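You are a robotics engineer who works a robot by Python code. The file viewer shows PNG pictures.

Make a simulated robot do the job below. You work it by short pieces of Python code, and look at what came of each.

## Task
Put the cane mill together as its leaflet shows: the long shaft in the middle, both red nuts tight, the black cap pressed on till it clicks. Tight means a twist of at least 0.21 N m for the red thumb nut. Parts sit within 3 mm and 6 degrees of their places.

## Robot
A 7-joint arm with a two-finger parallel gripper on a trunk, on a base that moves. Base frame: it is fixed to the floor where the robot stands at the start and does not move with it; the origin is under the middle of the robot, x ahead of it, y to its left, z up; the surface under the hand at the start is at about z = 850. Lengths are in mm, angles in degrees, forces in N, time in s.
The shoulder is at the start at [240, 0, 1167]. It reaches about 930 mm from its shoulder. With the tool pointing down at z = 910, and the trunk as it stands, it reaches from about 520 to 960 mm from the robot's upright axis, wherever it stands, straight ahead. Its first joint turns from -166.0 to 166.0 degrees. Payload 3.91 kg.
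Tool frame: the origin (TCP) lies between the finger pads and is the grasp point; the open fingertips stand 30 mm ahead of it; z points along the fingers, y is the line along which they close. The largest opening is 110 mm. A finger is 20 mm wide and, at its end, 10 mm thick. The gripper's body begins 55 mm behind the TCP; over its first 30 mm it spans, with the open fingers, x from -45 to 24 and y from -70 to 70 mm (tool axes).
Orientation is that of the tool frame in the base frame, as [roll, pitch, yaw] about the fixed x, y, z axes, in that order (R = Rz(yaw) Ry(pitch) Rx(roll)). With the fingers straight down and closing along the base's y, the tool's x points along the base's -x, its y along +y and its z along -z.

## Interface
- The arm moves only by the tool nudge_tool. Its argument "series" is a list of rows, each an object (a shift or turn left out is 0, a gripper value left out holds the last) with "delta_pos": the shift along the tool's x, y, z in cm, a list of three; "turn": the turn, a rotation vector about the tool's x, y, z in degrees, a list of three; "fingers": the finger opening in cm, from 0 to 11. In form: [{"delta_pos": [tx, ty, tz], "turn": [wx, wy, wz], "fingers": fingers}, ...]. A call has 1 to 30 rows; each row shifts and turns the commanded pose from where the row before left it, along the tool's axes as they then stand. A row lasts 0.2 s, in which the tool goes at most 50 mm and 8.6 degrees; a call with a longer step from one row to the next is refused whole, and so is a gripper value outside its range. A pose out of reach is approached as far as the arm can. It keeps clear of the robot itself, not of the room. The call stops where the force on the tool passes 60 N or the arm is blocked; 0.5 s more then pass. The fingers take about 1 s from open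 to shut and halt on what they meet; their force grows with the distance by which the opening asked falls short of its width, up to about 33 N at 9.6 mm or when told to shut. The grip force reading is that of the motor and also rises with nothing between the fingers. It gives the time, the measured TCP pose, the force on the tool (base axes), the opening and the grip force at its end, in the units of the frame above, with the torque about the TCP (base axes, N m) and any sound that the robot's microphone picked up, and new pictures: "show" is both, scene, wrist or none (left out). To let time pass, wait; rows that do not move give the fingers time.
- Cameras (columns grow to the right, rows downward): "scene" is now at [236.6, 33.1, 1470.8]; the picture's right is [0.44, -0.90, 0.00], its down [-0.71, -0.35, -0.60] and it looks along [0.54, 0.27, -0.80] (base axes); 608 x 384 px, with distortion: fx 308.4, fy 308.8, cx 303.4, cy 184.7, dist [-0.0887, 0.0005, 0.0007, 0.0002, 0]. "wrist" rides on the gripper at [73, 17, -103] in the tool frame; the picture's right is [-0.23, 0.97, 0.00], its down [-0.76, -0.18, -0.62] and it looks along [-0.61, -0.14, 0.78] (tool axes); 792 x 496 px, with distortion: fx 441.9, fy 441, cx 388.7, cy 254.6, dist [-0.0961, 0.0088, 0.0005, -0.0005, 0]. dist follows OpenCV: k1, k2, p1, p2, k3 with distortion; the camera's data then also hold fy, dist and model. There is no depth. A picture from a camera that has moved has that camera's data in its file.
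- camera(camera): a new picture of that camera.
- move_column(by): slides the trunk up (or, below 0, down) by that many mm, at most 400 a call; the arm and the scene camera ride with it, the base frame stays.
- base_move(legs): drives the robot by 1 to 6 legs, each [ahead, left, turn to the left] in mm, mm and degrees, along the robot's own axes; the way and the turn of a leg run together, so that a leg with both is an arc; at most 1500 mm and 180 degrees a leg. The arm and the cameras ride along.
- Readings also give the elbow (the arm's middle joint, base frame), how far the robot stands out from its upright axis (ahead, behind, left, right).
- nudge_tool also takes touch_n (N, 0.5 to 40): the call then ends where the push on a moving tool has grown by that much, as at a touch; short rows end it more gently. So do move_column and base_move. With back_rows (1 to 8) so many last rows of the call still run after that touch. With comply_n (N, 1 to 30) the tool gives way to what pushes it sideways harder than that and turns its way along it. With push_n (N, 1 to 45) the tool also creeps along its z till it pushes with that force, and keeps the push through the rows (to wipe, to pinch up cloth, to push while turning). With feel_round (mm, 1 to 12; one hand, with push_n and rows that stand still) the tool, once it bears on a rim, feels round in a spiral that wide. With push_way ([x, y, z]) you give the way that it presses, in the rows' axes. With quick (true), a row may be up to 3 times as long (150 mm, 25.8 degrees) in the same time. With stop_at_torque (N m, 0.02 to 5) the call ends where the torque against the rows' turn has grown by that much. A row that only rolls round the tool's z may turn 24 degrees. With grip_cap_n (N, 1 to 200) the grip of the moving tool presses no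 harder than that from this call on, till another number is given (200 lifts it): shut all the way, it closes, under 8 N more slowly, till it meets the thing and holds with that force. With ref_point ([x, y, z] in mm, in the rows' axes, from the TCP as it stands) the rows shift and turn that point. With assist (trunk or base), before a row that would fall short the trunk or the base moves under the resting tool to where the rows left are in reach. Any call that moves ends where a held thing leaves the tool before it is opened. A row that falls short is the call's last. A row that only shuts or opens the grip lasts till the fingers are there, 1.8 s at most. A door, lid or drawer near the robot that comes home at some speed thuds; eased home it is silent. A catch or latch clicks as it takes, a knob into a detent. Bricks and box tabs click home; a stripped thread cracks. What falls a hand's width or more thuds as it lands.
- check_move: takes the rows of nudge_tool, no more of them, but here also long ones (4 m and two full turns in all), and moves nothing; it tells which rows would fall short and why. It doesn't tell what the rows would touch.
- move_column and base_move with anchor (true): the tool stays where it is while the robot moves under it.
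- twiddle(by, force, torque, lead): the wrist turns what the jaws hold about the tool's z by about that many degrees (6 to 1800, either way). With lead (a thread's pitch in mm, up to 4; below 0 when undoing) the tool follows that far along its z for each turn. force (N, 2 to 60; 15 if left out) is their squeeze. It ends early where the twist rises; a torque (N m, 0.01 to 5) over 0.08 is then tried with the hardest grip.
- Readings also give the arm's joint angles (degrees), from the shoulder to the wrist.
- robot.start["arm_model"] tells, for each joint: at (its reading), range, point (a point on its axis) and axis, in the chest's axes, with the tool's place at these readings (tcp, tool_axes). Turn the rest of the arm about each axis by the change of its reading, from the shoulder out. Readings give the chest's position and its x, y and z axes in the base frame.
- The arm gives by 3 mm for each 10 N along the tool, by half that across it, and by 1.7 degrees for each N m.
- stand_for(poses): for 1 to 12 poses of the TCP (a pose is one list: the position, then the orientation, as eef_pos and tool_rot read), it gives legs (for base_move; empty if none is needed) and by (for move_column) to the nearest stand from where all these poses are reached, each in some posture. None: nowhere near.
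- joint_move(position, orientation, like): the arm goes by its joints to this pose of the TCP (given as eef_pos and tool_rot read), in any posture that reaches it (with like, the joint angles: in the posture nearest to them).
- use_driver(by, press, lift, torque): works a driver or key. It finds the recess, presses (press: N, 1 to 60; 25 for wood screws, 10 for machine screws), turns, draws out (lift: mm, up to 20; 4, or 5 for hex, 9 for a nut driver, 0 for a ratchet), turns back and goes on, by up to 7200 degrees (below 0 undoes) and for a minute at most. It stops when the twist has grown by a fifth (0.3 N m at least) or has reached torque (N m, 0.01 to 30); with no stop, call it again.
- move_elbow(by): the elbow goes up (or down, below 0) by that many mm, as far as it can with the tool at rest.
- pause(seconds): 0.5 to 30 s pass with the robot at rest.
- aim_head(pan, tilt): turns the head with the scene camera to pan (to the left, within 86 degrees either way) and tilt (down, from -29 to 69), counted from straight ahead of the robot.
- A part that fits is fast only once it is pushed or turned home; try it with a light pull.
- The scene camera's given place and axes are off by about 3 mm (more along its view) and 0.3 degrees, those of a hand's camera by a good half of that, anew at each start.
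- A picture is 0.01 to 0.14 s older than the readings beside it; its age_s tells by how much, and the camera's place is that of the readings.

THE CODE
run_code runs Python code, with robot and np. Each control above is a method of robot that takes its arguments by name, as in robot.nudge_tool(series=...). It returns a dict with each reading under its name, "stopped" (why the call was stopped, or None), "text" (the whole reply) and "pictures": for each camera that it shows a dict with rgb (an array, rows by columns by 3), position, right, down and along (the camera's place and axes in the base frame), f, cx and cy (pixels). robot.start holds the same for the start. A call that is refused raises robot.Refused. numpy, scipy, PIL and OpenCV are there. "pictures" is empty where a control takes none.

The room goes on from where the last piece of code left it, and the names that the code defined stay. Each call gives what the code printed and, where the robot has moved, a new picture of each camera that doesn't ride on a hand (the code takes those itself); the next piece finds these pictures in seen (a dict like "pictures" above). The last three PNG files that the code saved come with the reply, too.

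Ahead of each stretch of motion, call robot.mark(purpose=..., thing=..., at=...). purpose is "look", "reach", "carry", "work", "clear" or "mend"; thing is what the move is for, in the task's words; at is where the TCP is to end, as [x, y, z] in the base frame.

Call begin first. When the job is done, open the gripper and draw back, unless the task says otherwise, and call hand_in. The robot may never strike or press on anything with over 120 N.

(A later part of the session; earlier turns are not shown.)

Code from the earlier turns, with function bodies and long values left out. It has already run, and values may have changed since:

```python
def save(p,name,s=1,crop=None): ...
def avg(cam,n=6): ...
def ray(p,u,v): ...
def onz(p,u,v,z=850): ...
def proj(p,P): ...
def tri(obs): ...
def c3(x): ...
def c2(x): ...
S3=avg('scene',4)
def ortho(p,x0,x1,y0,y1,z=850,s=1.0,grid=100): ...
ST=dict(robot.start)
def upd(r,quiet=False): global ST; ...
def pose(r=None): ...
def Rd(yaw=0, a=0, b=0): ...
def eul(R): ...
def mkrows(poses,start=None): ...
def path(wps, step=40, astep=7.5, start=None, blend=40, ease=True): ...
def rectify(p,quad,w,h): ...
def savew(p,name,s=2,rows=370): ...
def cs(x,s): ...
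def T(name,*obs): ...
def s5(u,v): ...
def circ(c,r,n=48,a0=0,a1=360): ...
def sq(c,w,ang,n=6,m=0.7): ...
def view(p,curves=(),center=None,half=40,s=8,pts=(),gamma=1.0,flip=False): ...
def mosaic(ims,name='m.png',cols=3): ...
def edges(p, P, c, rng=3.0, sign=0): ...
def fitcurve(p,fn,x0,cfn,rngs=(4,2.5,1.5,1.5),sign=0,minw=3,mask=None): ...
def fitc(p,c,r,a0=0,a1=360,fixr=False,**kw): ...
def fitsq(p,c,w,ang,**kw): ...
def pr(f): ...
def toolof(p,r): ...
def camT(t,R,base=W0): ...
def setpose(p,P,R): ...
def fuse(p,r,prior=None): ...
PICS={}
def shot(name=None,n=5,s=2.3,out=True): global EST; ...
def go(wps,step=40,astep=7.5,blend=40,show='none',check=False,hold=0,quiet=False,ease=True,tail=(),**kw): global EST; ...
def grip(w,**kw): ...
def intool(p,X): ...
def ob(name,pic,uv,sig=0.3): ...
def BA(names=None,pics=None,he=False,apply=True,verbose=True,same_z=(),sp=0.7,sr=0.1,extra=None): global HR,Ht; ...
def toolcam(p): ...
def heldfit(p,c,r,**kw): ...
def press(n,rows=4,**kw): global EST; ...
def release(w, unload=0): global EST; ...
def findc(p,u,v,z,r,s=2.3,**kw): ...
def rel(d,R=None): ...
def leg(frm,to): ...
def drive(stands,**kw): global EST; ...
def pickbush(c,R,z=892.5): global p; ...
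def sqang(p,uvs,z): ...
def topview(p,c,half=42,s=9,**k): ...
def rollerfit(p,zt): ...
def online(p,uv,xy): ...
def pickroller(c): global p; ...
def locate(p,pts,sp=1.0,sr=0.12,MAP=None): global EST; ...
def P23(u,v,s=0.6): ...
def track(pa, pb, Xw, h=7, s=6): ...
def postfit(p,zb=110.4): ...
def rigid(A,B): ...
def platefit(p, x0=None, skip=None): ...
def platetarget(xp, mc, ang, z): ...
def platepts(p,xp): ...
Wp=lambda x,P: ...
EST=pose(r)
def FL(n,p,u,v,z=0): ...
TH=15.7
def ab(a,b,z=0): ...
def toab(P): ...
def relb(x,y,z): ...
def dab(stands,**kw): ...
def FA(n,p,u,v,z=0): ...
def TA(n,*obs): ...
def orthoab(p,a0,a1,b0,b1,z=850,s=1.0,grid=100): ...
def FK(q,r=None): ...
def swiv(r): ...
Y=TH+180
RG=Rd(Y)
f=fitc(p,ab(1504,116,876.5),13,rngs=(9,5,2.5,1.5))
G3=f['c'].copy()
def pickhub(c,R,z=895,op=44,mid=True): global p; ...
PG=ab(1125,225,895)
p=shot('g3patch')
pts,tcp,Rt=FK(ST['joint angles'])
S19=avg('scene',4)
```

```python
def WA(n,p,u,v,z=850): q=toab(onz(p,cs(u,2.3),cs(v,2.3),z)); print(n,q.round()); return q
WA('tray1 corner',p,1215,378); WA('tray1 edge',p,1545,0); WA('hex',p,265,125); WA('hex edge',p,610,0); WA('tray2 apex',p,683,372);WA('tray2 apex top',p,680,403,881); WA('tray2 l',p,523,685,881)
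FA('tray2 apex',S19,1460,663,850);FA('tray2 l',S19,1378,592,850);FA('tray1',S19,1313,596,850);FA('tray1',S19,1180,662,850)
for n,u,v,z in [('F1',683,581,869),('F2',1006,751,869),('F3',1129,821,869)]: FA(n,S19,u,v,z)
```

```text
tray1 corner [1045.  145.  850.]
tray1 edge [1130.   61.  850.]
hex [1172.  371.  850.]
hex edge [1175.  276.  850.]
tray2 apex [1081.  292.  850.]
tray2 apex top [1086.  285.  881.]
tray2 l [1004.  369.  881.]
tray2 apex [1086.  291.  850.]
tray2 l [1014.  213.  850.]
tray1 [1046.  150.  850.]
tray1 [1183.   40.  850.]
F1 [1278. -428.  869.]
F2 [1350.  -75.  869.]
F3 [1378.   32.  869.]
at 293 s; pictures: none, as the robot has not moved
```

```python
PG=ab(1123,220,895)
r=go([([PG[0],PG[1],901],RG)],step=35)
r=go([([PG[0],PG[1],892.5],RG)],step=3,ease=False,touch_n=4)
p=shot('g3down')
```

```text
t 294.8 pos [1022.1, 517.1, 900.4] rot [179.9, 0.0, 15.8] F [-0.2, 0.4, -2.3] T [-0.04, 0.02, -0.04] op 23.4 gf 33.4 
   J [33.4, 84.9, -91.4, 38.7, 88.0, -85.2, 5.4] elb [1367.2, 613.2, 1135.5] base [1954.4, 603.4, -164.0] chestz 1169.3 | stopped: None | joints allow a turn about the tool's z of: [160.0, -170.0]
t 296.2 pos [1022.4, 517.1, 897.5] rot [179.8, -0.1, 15.1] F [-0.1, -0.4, -1.8] T [0.0, 0.01, 0.01] op 23.4 gf 32.8 
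   J [33.2, 84.5, -91.1, 38.2, 87.7, -85.1, 5.6] elb [1368.3, 612.8, 1135.5] base [1954.4, 603.4, -164.0] chestz 1169.3 | stopped: stopped in row 3: the force on the tool changed by as much as was asked; the commanded pose now lies on the row's line, as far along as the tool got | joints allow a turn about the tool's z of: [160.0, -170.0] stopped in row 3: the force on the tool changed by as much as was asked; the commanded pose now lies on the row's line, as far along as the tool got
shot g3down tool [1022.8   517.28  897.71] [179.77, -0.13, 15.18]
at 296 s; pictures: scene, w.png
```

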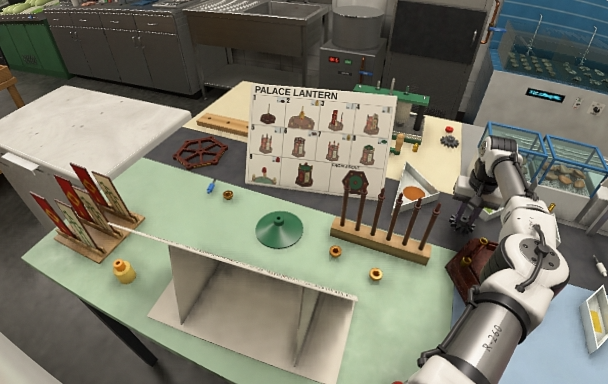

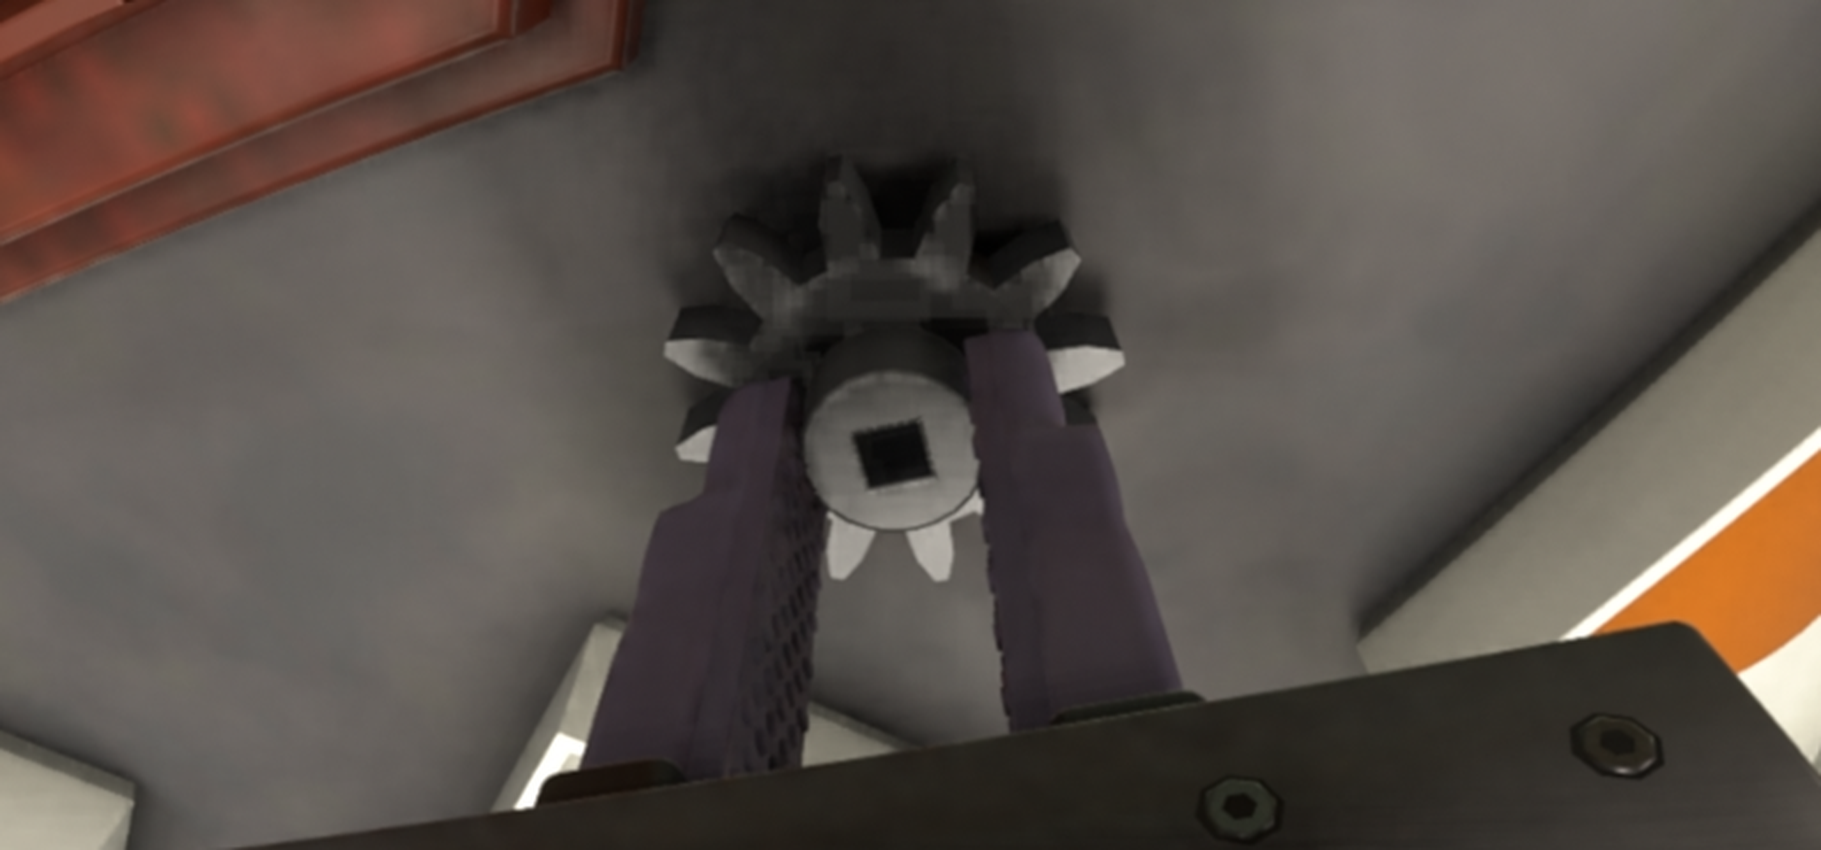

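```python
r=release(42,unload=-2.0)
robot.mark(purpose="reach",thing="bush",at=[float(x) for x in ab(1378,32,892.5)])
r=go([(ab(1123,220,1105),RG,44),(ab(1378,32,1110),RG,44),(ab(1378,32,975),RG,44)],step=45,blend=60)
p=shot('f3over')
f=fitc(p,ab(1378,32,869.2),15,rngs=(9,5,2.5,1.5)); pr(f); print(toab(f['c']),swiv(ST))
S20=avg('scene',3); FA('gear',S20,1375,640,876.5)
```

```text
t 297.0 pos [1022.2, 517.0, 897.5] rot [179.8, -0.1, 15.1] F [0.4, -0.3, 0.4] T [0.03, -0.01, 0.0] op 42.2 gf 0.0 
   J [33.1, 84.5, -91.1, 38.0, 87.7, -85.1, 5.6] elb [1368.4, 610.0, 1135.3] base [1954.4, 603.4, -164.0] chestz 1169.3 | stopped: None | joints allow a turn about the tool's z of: [160.0, -170.0]
t 300.7 pos [1318.9, 406.9, 973.2] rot [180.0, 0.1, 16.2] F [1.0, 0.4, -0.1] T [0.0, 0.01, -0.02] op 44.0 gf 0.0 
   J [57.3, 91.8, -89.6, 119.4, 91.6, -89.5, 61.7] elb [1427.9, 750.2, 1180.6] base [1954.4, 603.4, -164.0] chestz 1169.3 | stopped: None | joints allow a turn about the tool's z of: [110.0, -230.0]
shot f3over tool [1319.63  407.08  973.19] [-179.99, 0.03, 16.16]
{'c': [1316.81, 403.22, 869.2], 'r': 14.3, 'res': 0.13, 'n': 48, 'uv': [395.96, 110.18]}
[1376.79304037   31.84674897  869.2       ] (424, 89, 9, 3)
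gear [1114.  204.  876.]
at 301 s; pictures: scene, w.png
```

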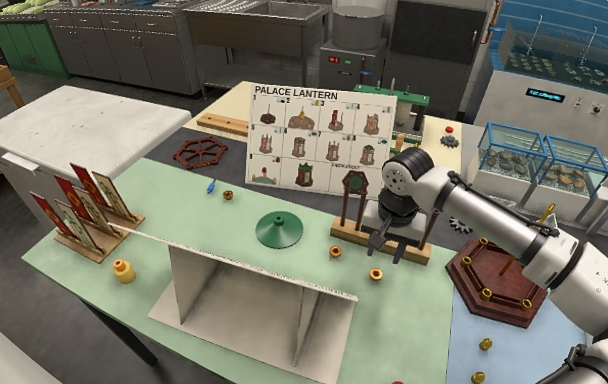

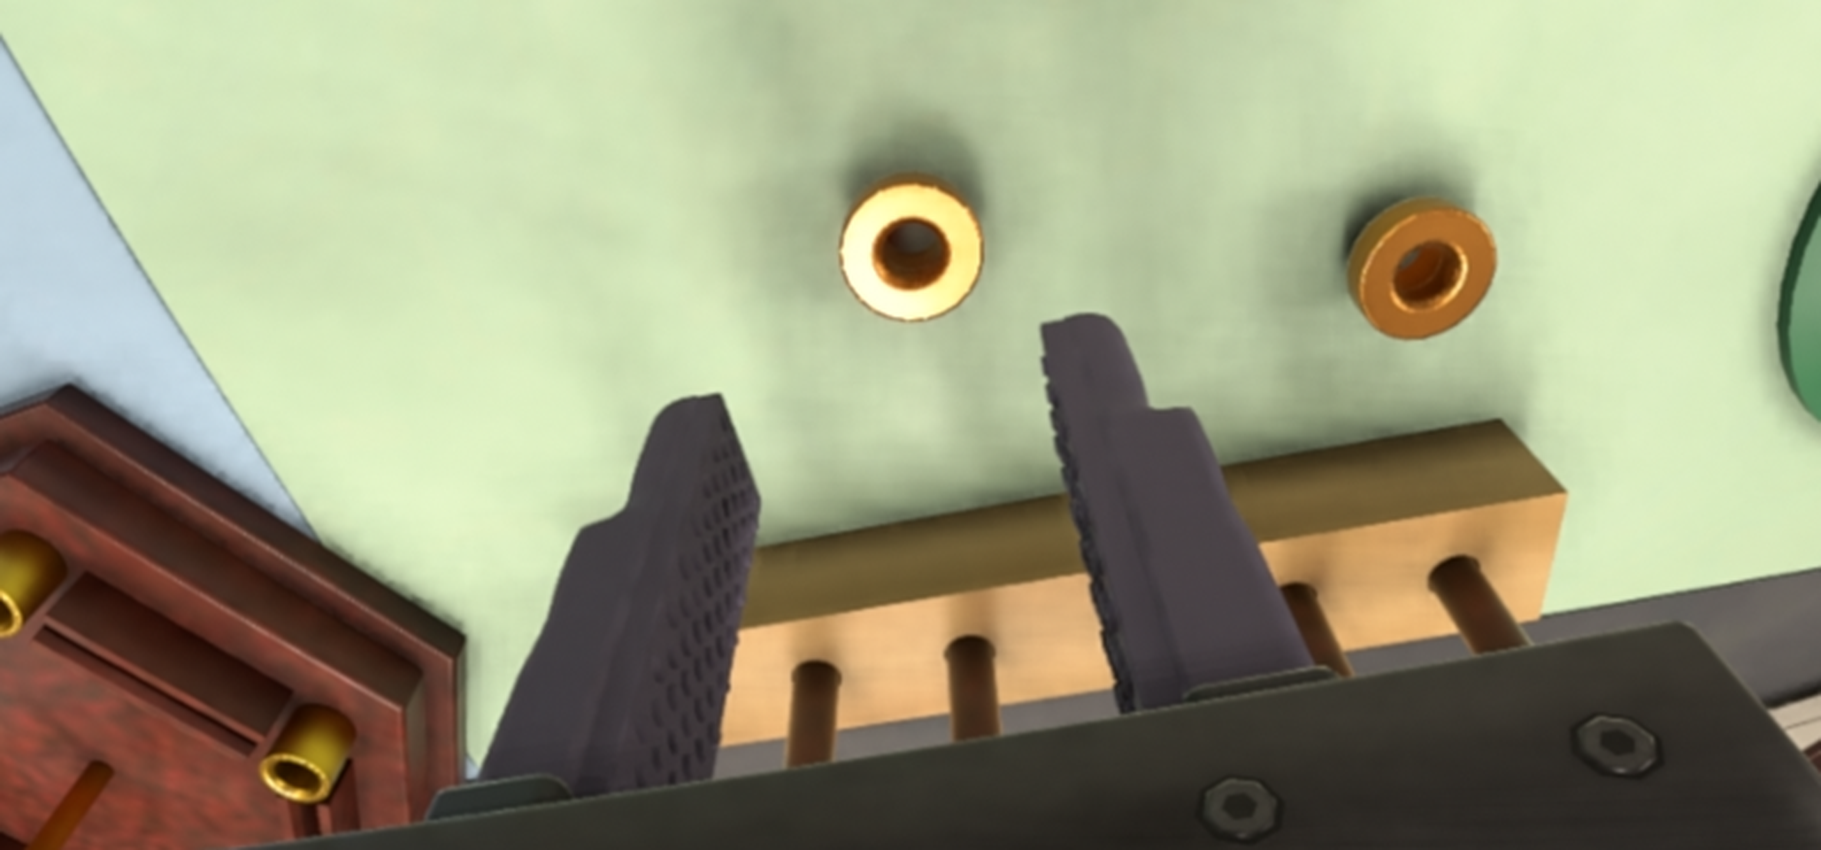

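```python
F3=f['c'].copy(); f2=findc(p,1428,270,869.2,14.5); F2=f2['c'].copy(); print('F2',toab(F2))
def pickbush(c,R,z=892.5,op=44,t0=(0,0,23.4)):
    global p
    c=np.array([c[0],c[1],z+0.0]); zt=R.apply([0,0,1.])
    P=np.array([c[0],c[1],869.2])-zt*(z-869.2)
    r=go([(P-zt*28,R,op),(P,None,op)],step=25,blend=10)
    p=shot('pre',out=False); c0=p['tp']+p['tR'].apply([0,0,23.4]); c0[2]=869.2
    f=fitc(p,c0,15,rngs=(7,4,2,1.5)); pr(f); t=intool(p,f['c']); print(t)
    if not(np.abs(t[:2]).max()<3.2 and f['n']>33 and abs(f['r']-14.8)<0.8):
        savew(p,'w.png',2.3); raise Exception('bush not between the fingers')
    r=grip(0); assert 25<r['opening']<30
    return t
t=pickbush(F3,RG); zg=EST[0][2]
PA=ab(1141,115,892.5)
robot.mark(purpose="carry",thing="bush",at=[float(x) for x in PA])
r=go([(ab(1380,34,1120),RG),(ab(1141,115,1120),RG),(ab(1141,115,960),RG)],step=45,blend=55)
p=shot('f3patch')
pts,tcp,Rt=FK(ST['joint angles']); print([toab(x).round() for x in pts],toab(tcp).round(),swiv(ST))
```

```text
{'c': [1319.94, 292.63, 869.2], 'r': 14.96, 'res': 0.13, 'n': 47, 'uv': [620.62, 119.74]}
F2 [1349.88392805  -75.46134905  869.2       ]
t 302.2 pos [1314.9, 401.5, 893.3] rot [180.0, 0.0, 15.6] F [-0.3, -0.1, 0.7] T [-0.01, 0.0, 0.01] op 44.0 gf 0.1 
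   J [55.9, 86.0, -98.6, 117.4, 82.3, -84.2, 62.3] elb [1424.4, 747.6, 1140.8] base [1954.4, 603.4, -164.0] chestz 1169.3 | stopped: None | joints allow a turn about the tool's z of: [110.0, -230.0]
shot pre tool [1316.38  402.08  893.53] [-179.97, 0.0, 15.66]
{'c': [1315.44, 403.3, 869.2], 'r': 14.31, 'res': 0.13, 'n': 48, 'uv': [384.1, 191.68]}
[-0.57096167 -1.42166253 24.33061818]
t 303.3 pos [1314.5, 401.7, 893.2] rot [180.0, 0.0, 15.6] F [-0.3, 0.3, 0.1] T [0.02, 0.02, 0.0] op 28.6 gf 33.4 
   J [55.9, 86.0, -98.6, 117.4, 82.3, -84.2, 62.2] elb [1422.9, 743.8, 1139.0] base [1954.4, 603.4, -164.0] chestz 1169.3 | stopped: None | mean force: [-0.03, 0.1, 0.16] joints allow a turn about the tool's z of: [110.0, -230.0]
t 306.9 pos [1066.3, 421.1, 958.8] rot [180.0, 0.1, 15.6] F [0.8, 0.2, 0.0] T [-0.01, 0.03, -0.03] op 28.6 gf 32.9 
   J [34.6, 89.8, -90.4, 58.1, 89.9, -89.4, 23.6] elb [1369.3, 621.4, 1168.1] base [1954.4, 603.4, -164.0] chestz 1168.8 | stopped: None | joints allow a turn about the tool's z of: [150.0, -190.0]
shot f3patch tool [1067.94  421.03  959.31] [180.0, 0.12, 15.65]
[array([1803.,   54., 1269.]), array([1803.,   54., 1169.]), array([1714.,  115., 1168.]), array([1486.,  229., 1167.]), array([1366.,  215., 1166.]), array([1142.,  117., 1164.]), array([1142.,  117., 1094.])] [1141.  117.  959.] (665, 89, -5, -6)
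at 307 s; pictures: scene, w.png
```

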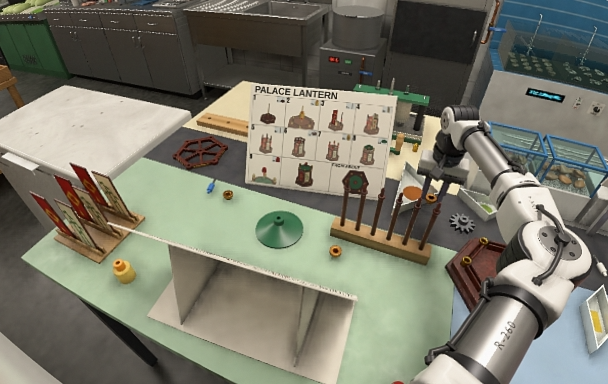

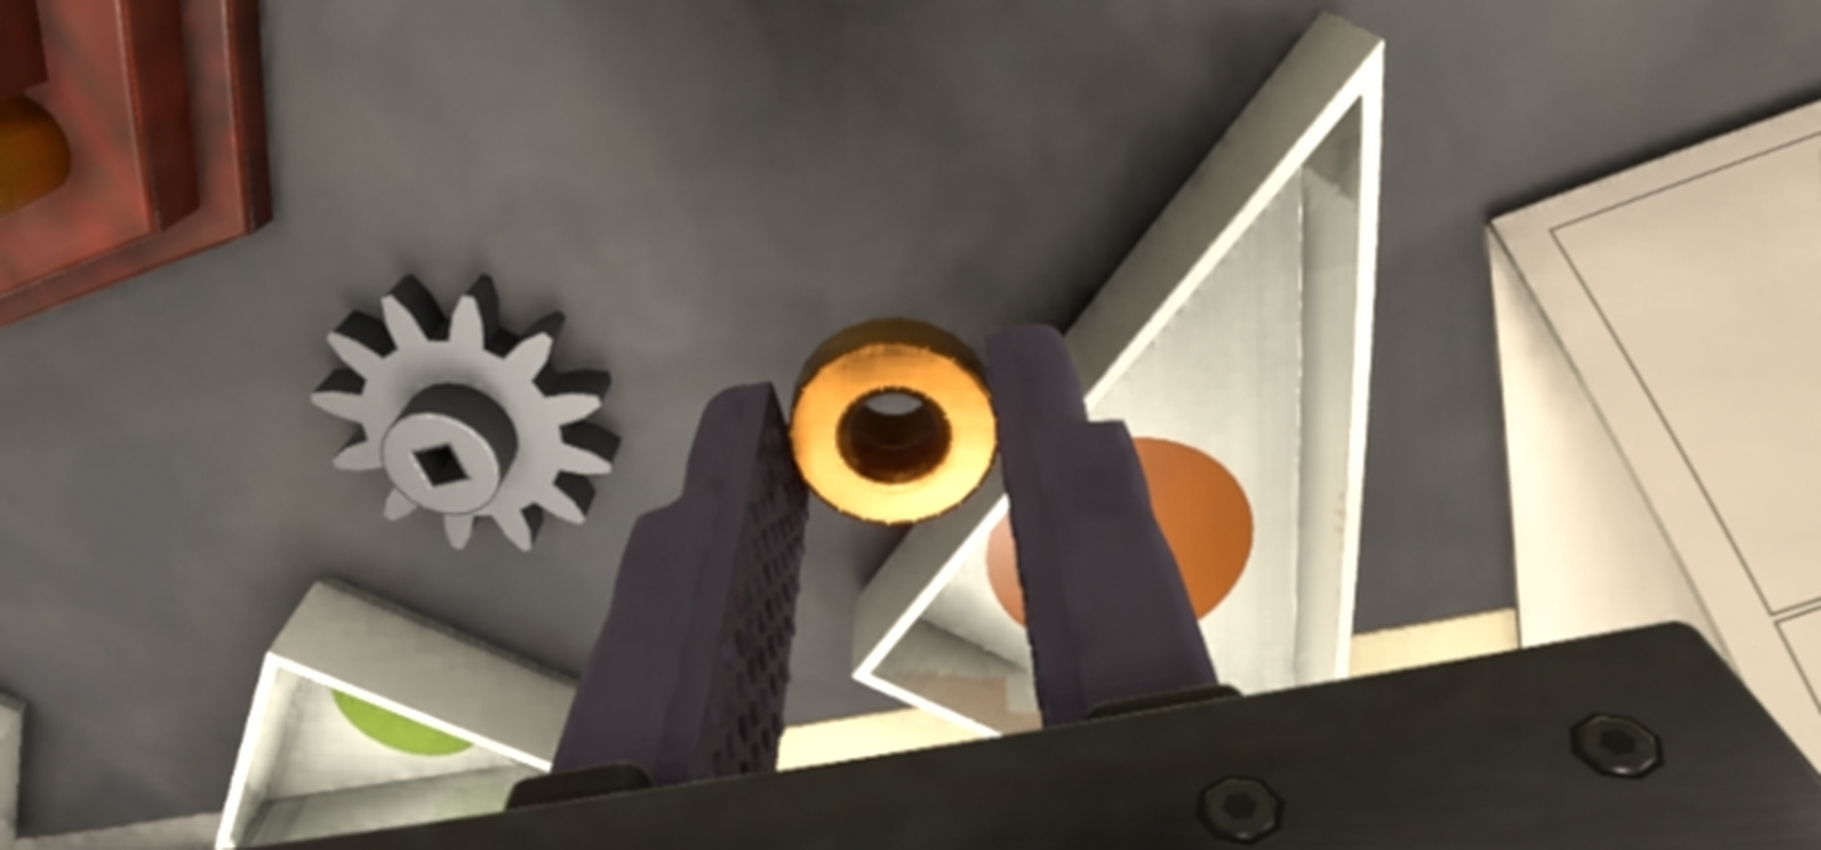

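```python
fg=findc(p,442,464,876.5,12.8); GP=fg['c'].copy(); print('gear',toab(GP))
r=go([([PA[0],PA[1],zg+5],RG),([PA[0],PA[1],zg],RG)],step=25,blend=0,hold=1)
r=release(42); BA_=EST[0].copy(); print('A',toab(BA_))
RL=Rd(Y,12); zt=RL.apply([0,0,1.]); print(toab(zt))
PF2=F2-zt*23.4
robot.mark(purpose="reach",thing="bush",at=[float(x) for x in PF2])
H=F2-zt*110; print(toab(H),toab(F2-zt*250))
r=go([([PA[0],PA[1],1105],RG,44),(F2-zt*250,RL,44),(H,RL,44)],step=45,blend=55)
p=shot('f2over')
f=fitc(p,F2,14.8,rngs=(9,5,2.5,1.5)); pr(f); print(toab(f['c']),swiv(ST))
pts,tcp,Rt=FK(ST['joint angles']); print([toab(x).round() for x in pts],toab(tcp).round())
S20=avg('scene',3); save(S20,'s.png',3)
```

```text
{'c': [1023.2, 516.36, 876.5], 'r': 12.5, 'res': 0.21, 'n': 47, 'uv': [191.46, 201.71]}
gear [1124.75044169  220.21289099  876.5       ]
t 308.1 pos [1068.1, 419.7, 893.9] rot [180.0, 0.0, 15.6] F [-0.1, -0.2, -0.6] T [0.0, -0.01, -0.01] op 28.6 gf 33.6 
   J [33.8, 84.0, -91.7, 56.5, 85.9, -85.2, 23.1] elb [1368.0, 616.4, 1132.0] base [1954.4, 603.4, -164.0] chestz 1168.8 | stopped: None | joints allow a turn about the tool's z of: [150.0, -190.0]
t 308.9 pos [1067.2, 418.5, 894.4] rot [180.0, 0.0, 15.6] F [-0.6, -0.3, 0.0] T [0.03, 0.04, -0.01] op 41.8 gf 0.1 
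   J [33.8, 84.1, -91.7, 56.6, 85.9, -85.3, 23.1] elb [1368.0, 616.4, 1132.0] base [1954.4, 603.4, -164.0] chestz 1168.8 | stopped: None | mean force: [0.06, -0.22, -0.48] joints allow a turn about the tool's z of: [150.0, -190.0]
A [1140.93876844  114.55285841  894.02041354]
[-2.07911691e-01  4.82578203e-17 -9.78147601e-01]
[1372.75421404  -75.46134905  976.79623608] [1401.86185075  -75.46134905 1113.73690018]
t 312.6 pos [1341.6, 299.0, 975.2] rot [-179.9, 11.8, 15.6] F [-0.1, -0.9, 0.1] T [-0.01, 0.01, 0.0] op 44.1 gf 0.1 
   J [42.5, 95.9, -91.9, 121.9, 82.3, -83.4, 80.5] elb [1387.7, 668.0, 1200.4] base [1954.4, 603.4, -164.0] chestz 1168.0 | stopped: None | joints allow a turn about the tool's z of: [90.0, -250.0]
shot f2over tool [1341.65  298.2   975.7 ] [-179.91, 11.77, 15.58]
{'c': [1318.96, 292.75, 869.2], 'r': 14.33, 'res': 0.13, 'n': 48, 'uv': [387.31, 102.99]}
[1348.97124688  -75.08768971  869.2       ] (409, 84, 8, 18)
[array([1802.,   54., 1268.]), array([1802.,   54., 1168.]), array([1723.,  126., 1179.]), array([1514.,  269., 1204.]), array([1458.,  163., 1197.]), array([1412.,  -77., 1177.]), array([1398.,  -76., 1108.])] [1370.  -76.  976.]
at 313 s; pictures: scene, w.png, s.png
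```

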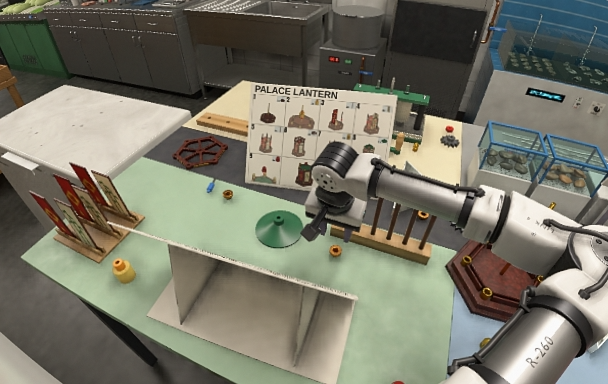

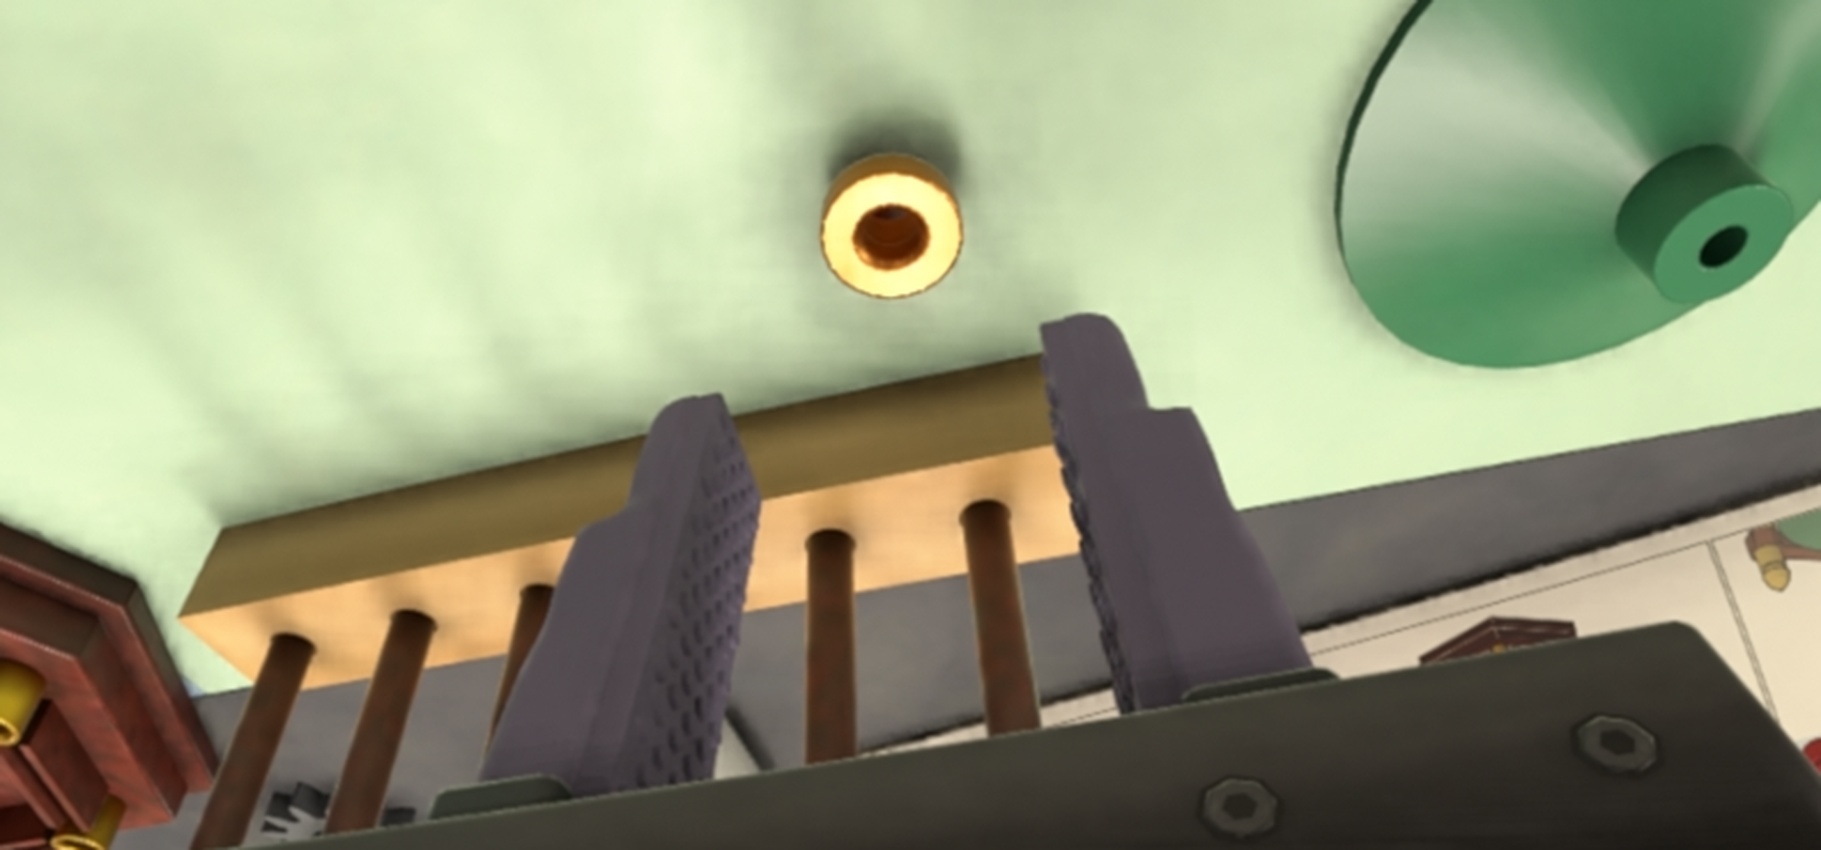

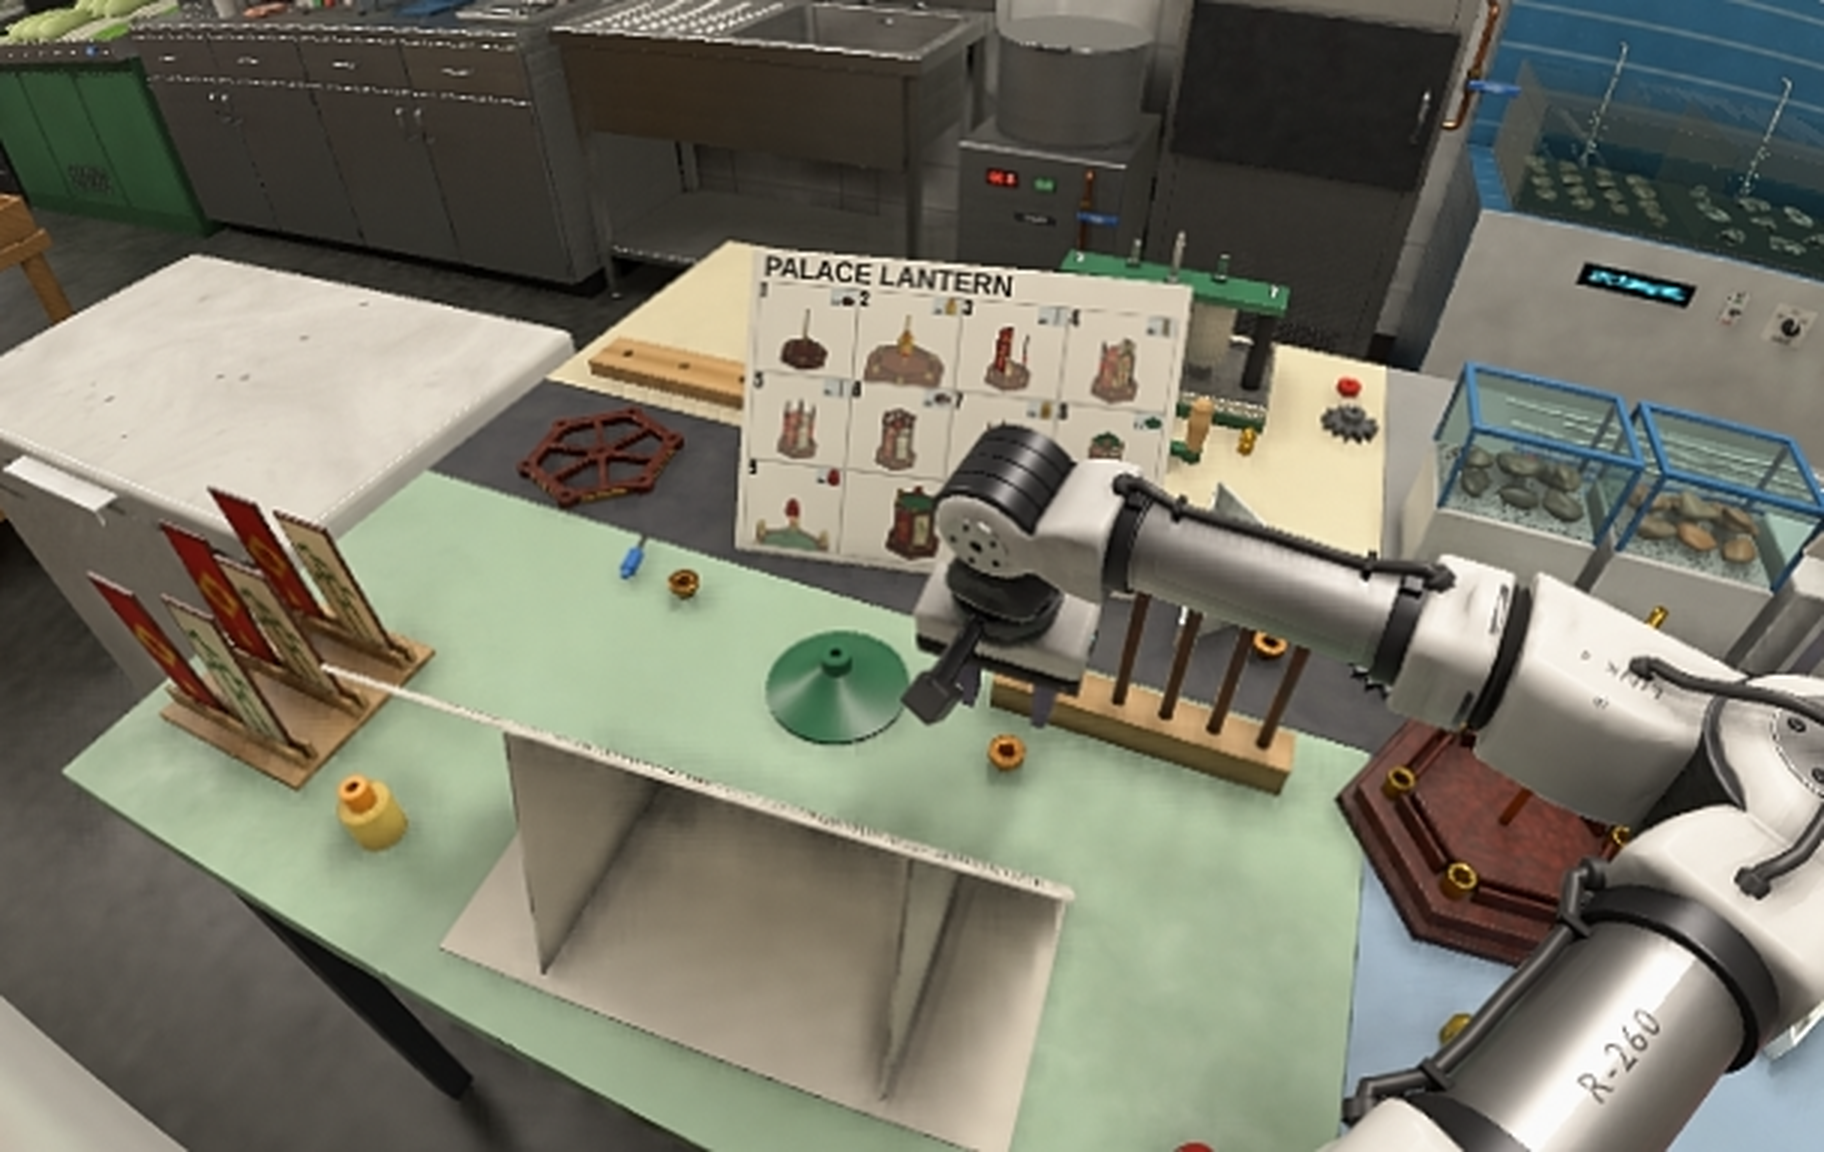

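```python
F2=f['c'].copy()
t=pickbush(F2,RL); zg=EST[0][2]; Rg=EST[1]
PB=ab(1100,158,869.2)-RL.apply(t*[1,0,1])
robot.mark(purpose="carry",thing="bush",at=[float(x) for x in PB])
r=go([(F2-zt*262,RL),([PB[0],PB[1],1120],RL),([PB[0],PB[1],955],RL)],step=45,blend=50)
p=shot('f2patch')
pts,tcp,Rt=FK(ST['joint angles']); print([toab(x).round() for x in pts],toab(tcp).round(),swiv(ST),toab(PB))
```

```text
t 314.0 pos [1322.9, 293.6, 892.9] rot [-180.0, 12.2, 16.1] F [-0.2, -0.2, -0.4] T [-0.01, 0.0, 0.05] op 44.1 gf 0.1 
   J [40.9, 89.2, -101.6, 117.5, 71.7, -77.6, 79.2] elb [1381.5, 664.3, 1156.6] base [1954.4, 603.4, -164.0] chestz 1169.5 | stopped: None | joints allow a turn about the tool's z of: [110.0, -250.0]
shot pre tool [1323.46  294.37  892.94] [180.0, 12.2, 16.08]
{'c': [1318.5, 292.66, 869.2], 'r': 14.44, 'res': 0.21, 'n': 47, 'uv': [388.83, 189.49]}
[-0.11113741  0.26759174 24.31253166]
t 314.9 pos [1323.0, 293.5, 892.7] rot [-180.0, 12.2, 16.0] F [0.1, -0.1, 0.3] T [-0.01, -0.02, 0.01] op 28.0 gf 32.9 
   J [40.9, 89.2, -101.6, 117.5, 71.7, -77.6, 79.3] elb [1381.5, 664.3, 1156.6] base [1954.4, 603.4, -164.0] chestz 1169.5 | stopped: None | mean force: [-0.03, -0.08, 0.18] joints allow a turn about the tool's z of: [110.0, -250.0]
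t 319.3 pos [1020.3, 450.2, 954.2] rot [-179.8, 11.9, 15.5] F [0.2, -0.2, -1.0] T [-0.02, -0.01, -0.02] op 26.9 gf 33.1 
   J [37.9, 87.8, -88.5, 57.6, 83.1, -78.8, 20.3] elb [1376.3, 642.1, 1156.1] base [1954.4, 603.4, -164.0] chestz 1169.5 | stopped: None | joints allow a turn about the tool's z of: [150.0, -190.0]
shot f2patch tool [1021.17  451.26  954.59] [-179.85, 11.96, 15.5]
[array([1803.,   52., 1269.]), array([1803.,   52., 1169.]), array([1717.,  119., 1165.]), array([1497.,  245., 1157.]), array([1376.,  239., 1155.]), array([1146.,  157., 1155.]), array([1131.,  157., 1087.])] [1103.  157.  955.] (665, 92, -15, -9) [1105.16356835  158.          892.95813775]
at 319 s; pictures: scene, w.png
```

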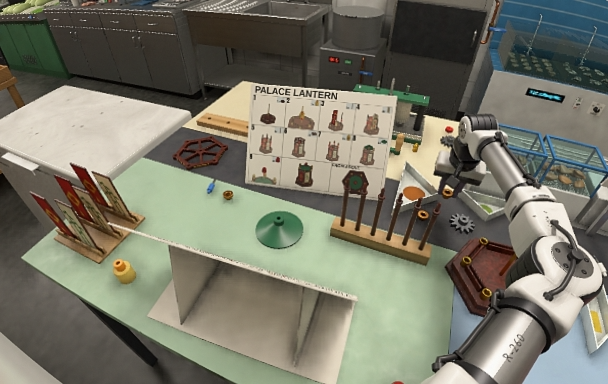

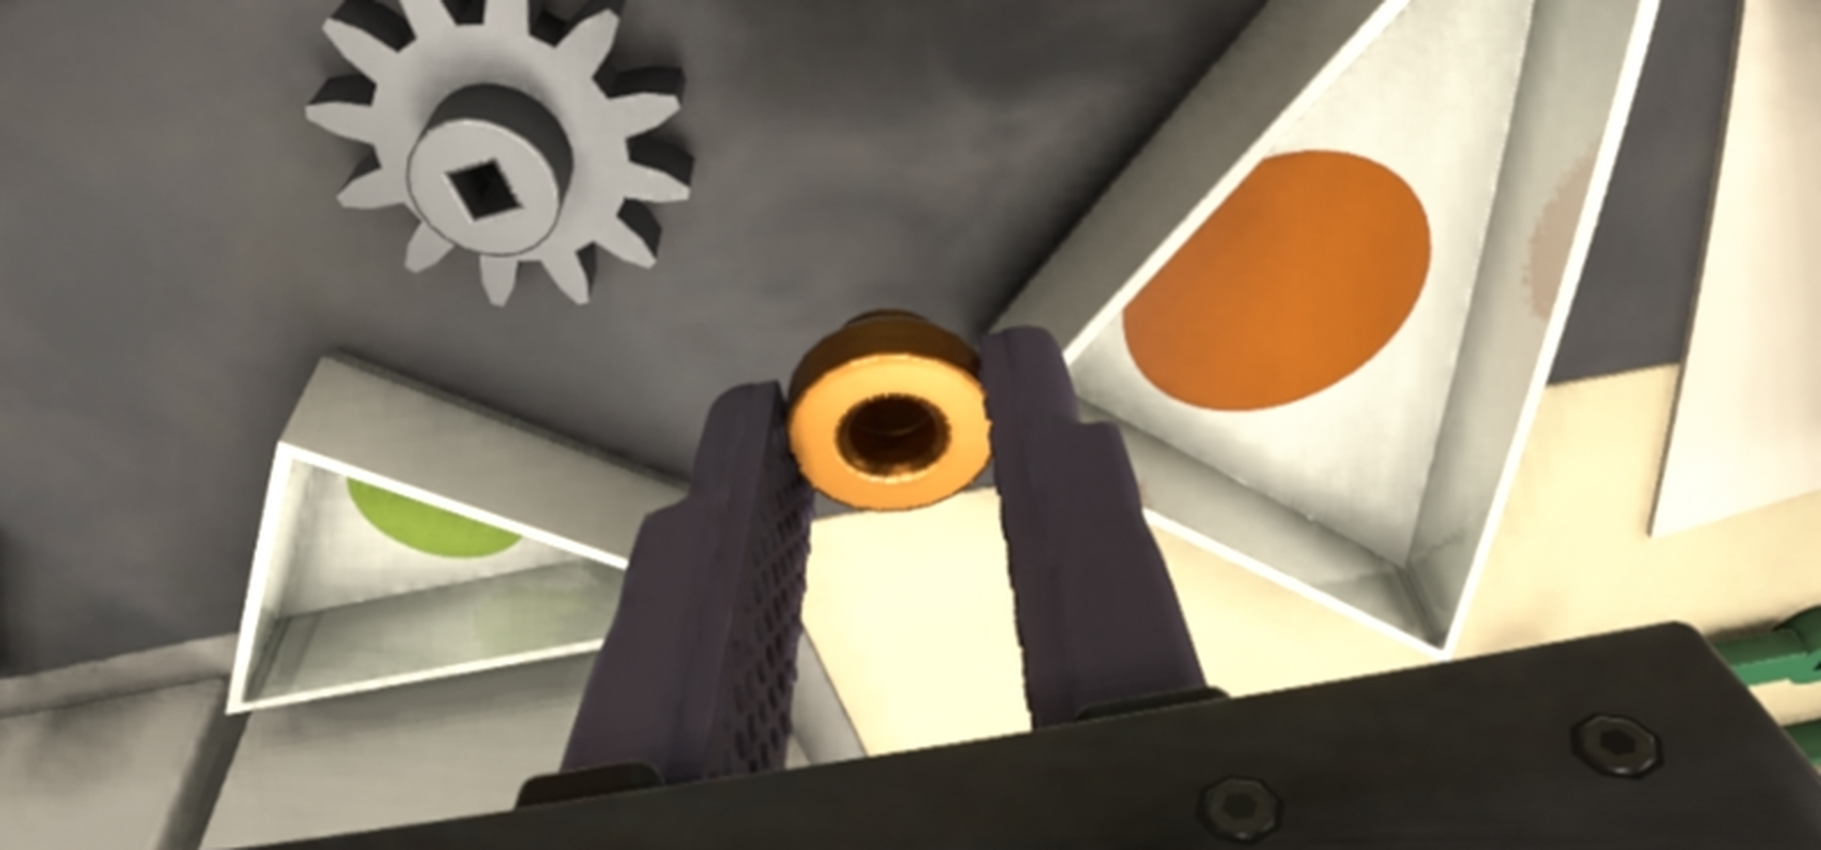

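```python
r=go([([PB[0],PB[1],zg+5],RL),([PB[0],PB[1],zg+0.3],RL)],step=25,blend=0,hold=1)
r=release(40)
p=shot('f2down',out=False); c0=p['tp']+p['tR'].apply([0,0,24]); c0[2]=869.2
f=fitc(p,c0,14.6,rngs=(7,4,2,1.5)); pr(f); BB_=f['c'].copy(); print('B',toab(BB_))
robot.mark(purpose="reach",thing="bush",at=[float(x) for x in ab(1278,-428,892.5)])
r=go([([PB[0],PB[1],1090],RL,44),(relb(860,0,1180),RG,44)],step=45,blend=70)
S21=avg('scene',3); save(S21,'s.png',3)
TA('card top',(S19,210,490),(S3,765,141)); TA('card top',(S19,250,503),(S3,728,145))
```

```text
t 320.5 pos [1020.7, 450.5, 893.9] rot [-179.8, 11.9, 15.5] F [-0.5, 0.5, -0.2] T [0.0, 0.01, 0.0] op 26.9 gf 33.2 
   J [37.5, 83.6, -91.4, 56.3, 81.2, -74.0, 20.0] elb [1375.0, 640.1, 1126.5] base [1954.4, 603.4, -164.0] chestz 1168.9 | stopped: None | joints allow a turn about the tool's z of: [150.0, -190.0]
t 321.3 pos [1020.7, 450.7, 893.9] rot [-179.8, 11.9, 15.5] F [-0.6, 0.1, 0.5] T [0.03, 0.01, 0.02] op 40.0 gf 0.0 
   J [37.5, 83.6, -91.4, 56.3, 81.2, -74.0, 20.0] elb [1375.2, 637.2, 1126.5] base [1954.4, 603.4, -164.0] chestz 1168.9 | stopped: None | mean force: [0.12, -0.04, -0.16] joints allow a turn about the tool's z of: [150.0, -190.0]
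shot f2down tool [1021.48  451.38  893.27] [-179.89, 11.92, 15.52]
{'c': [1017.22, 450.2, 869.2], 'r': 14.46, 'res': 0.19, 'n': 48, 'uv': [387.66, 187.42]}
B [1101.0927015  158.140909   869.2      ]
t 323.6 pos [1126.9, 366.2, 1179.7] rot [179.9, 0.5, 16.0] F [0.1, -0.5, 0.6] T [0.0, -0.02, 0.01] op 44.0 gf 0.1 
   J [31.9, 106.1, -79.4, 61.8, 99.5, -106.2, 32.6] elb [1381.8, 598.8, 1271.8] base [1954.4, 603.4, -164.0] chestz 1169.5 | stopped: None | joints allow a turn about the tool's z of: [140.0, -200.0]
card top [1484. -731. 1048.] [[-0.8, -0.8], [-0.2, 0.6]]
card top [1487. -672. 1053.] [[-0.9, -0.9], [-0.3, 0.6]]
at 324 s; pictures: scene, s.png
```

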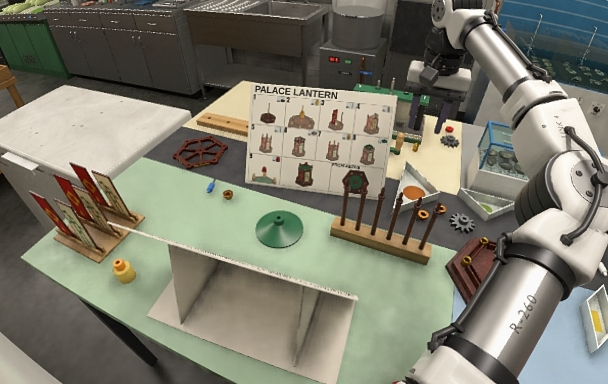

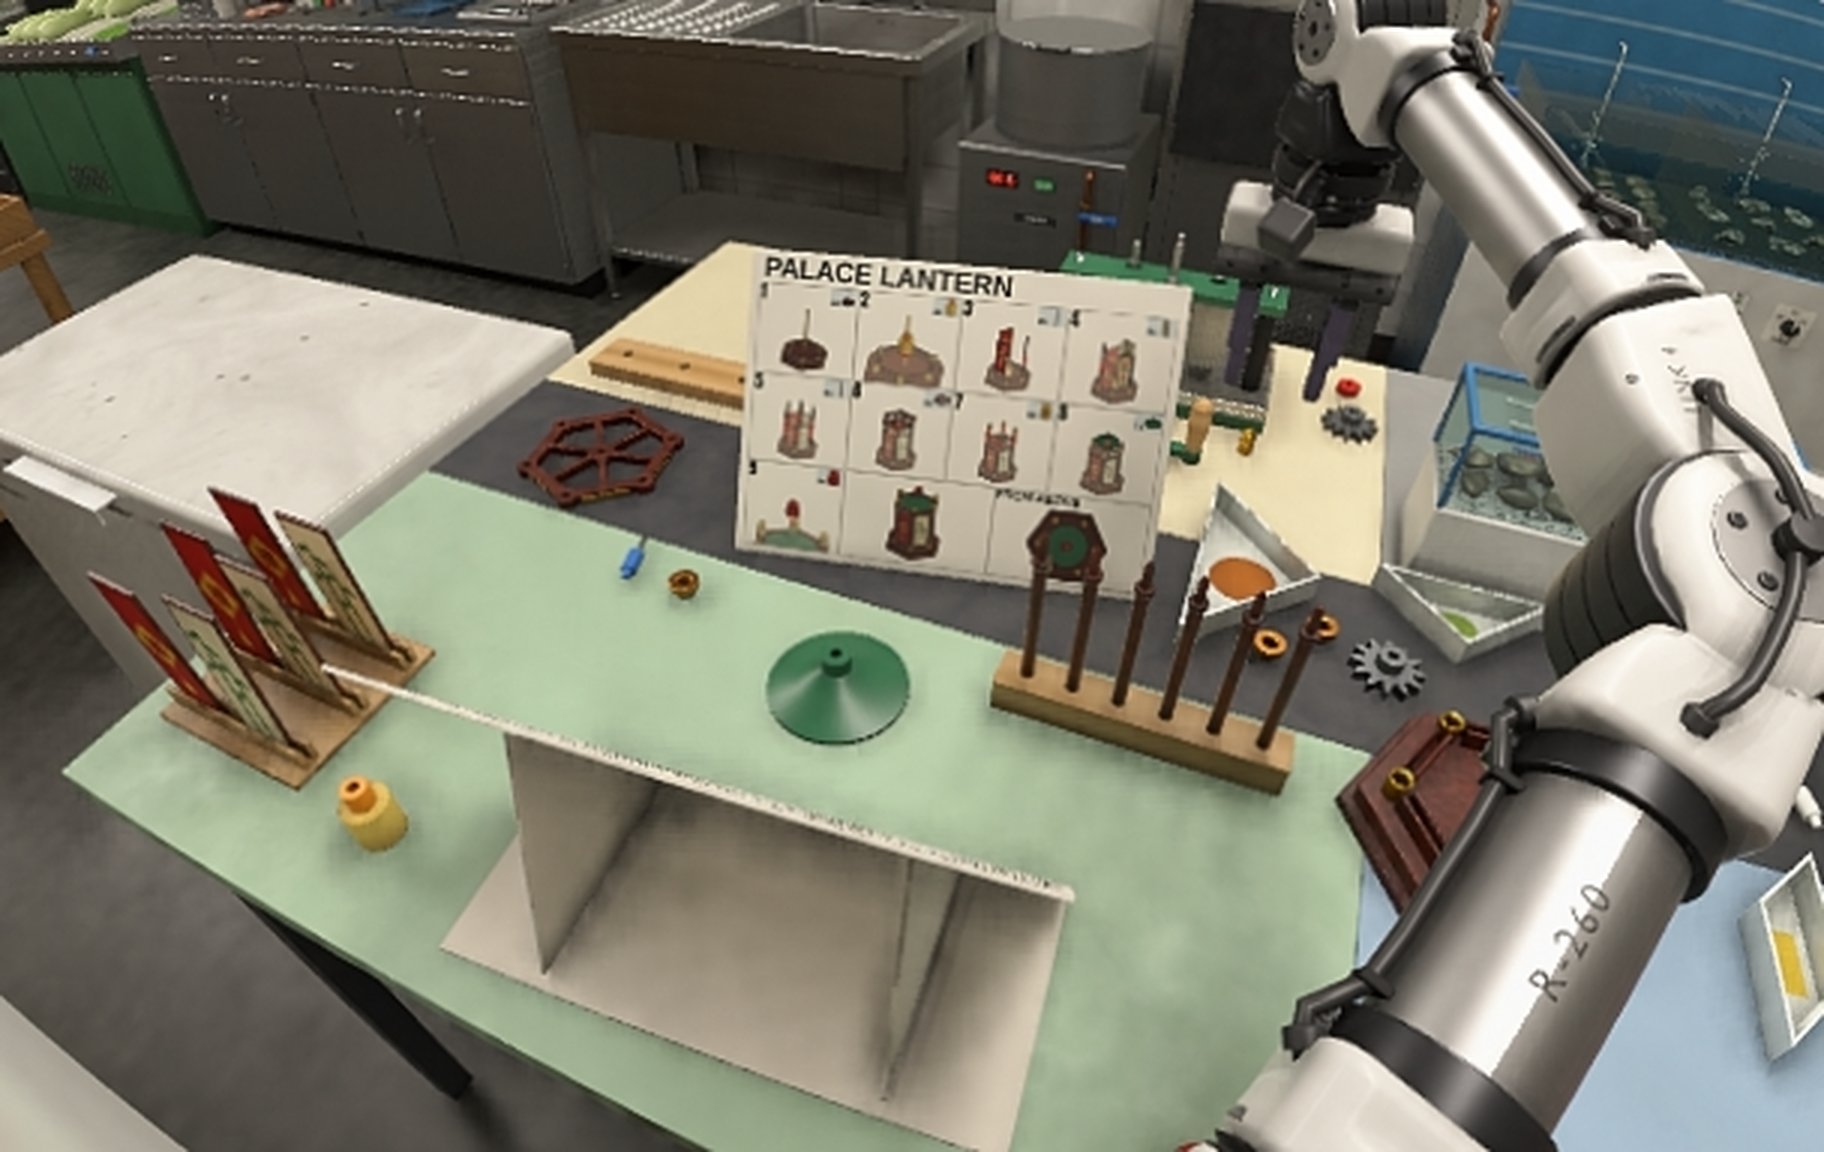

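```python
r=dab([(2008,-1018,141)])
bx=toab([*ST['robot x, y, heading'][:2],0]); print(bx, np.hypot(bx[0]-1278,bx[1]+428))
S22=avg('scene',3); save(S22,'s.png',3)
R1=Rd(TH+141); F1=ab(1278,-428,869.2)
go([(F1+[0,0,220],R1,44),(F1+[0,0,23.4],R1,44)],check=True)
```

```text
legs [[-326.0, 1042.0, -39.0]]
t 332.0 pos [1416.3, -101.0, 1179.9] rot [179.8, 0.4, -22.3] F [-0.4, 0.2, 0.0] T [0.01, 0.0, 0.0] op 44.0 gf 0.0 
   J [31.9, 106.0, -79.3, 61.8, 99.5, -106.2, 32.6] elb [1761.4, -72.0, 1274.6] base [2212.1, -429.6, 157.4] chestz 1169.6 | stopped: None | cut short: leg 1
stands out [909.0, 340.0, 340.0, 340.0]
[ 2013.32046068 -1012.16762081     0.        ] 939.1208596838658
every row is in reach
at 332 s; pictures: scene, s.png
```

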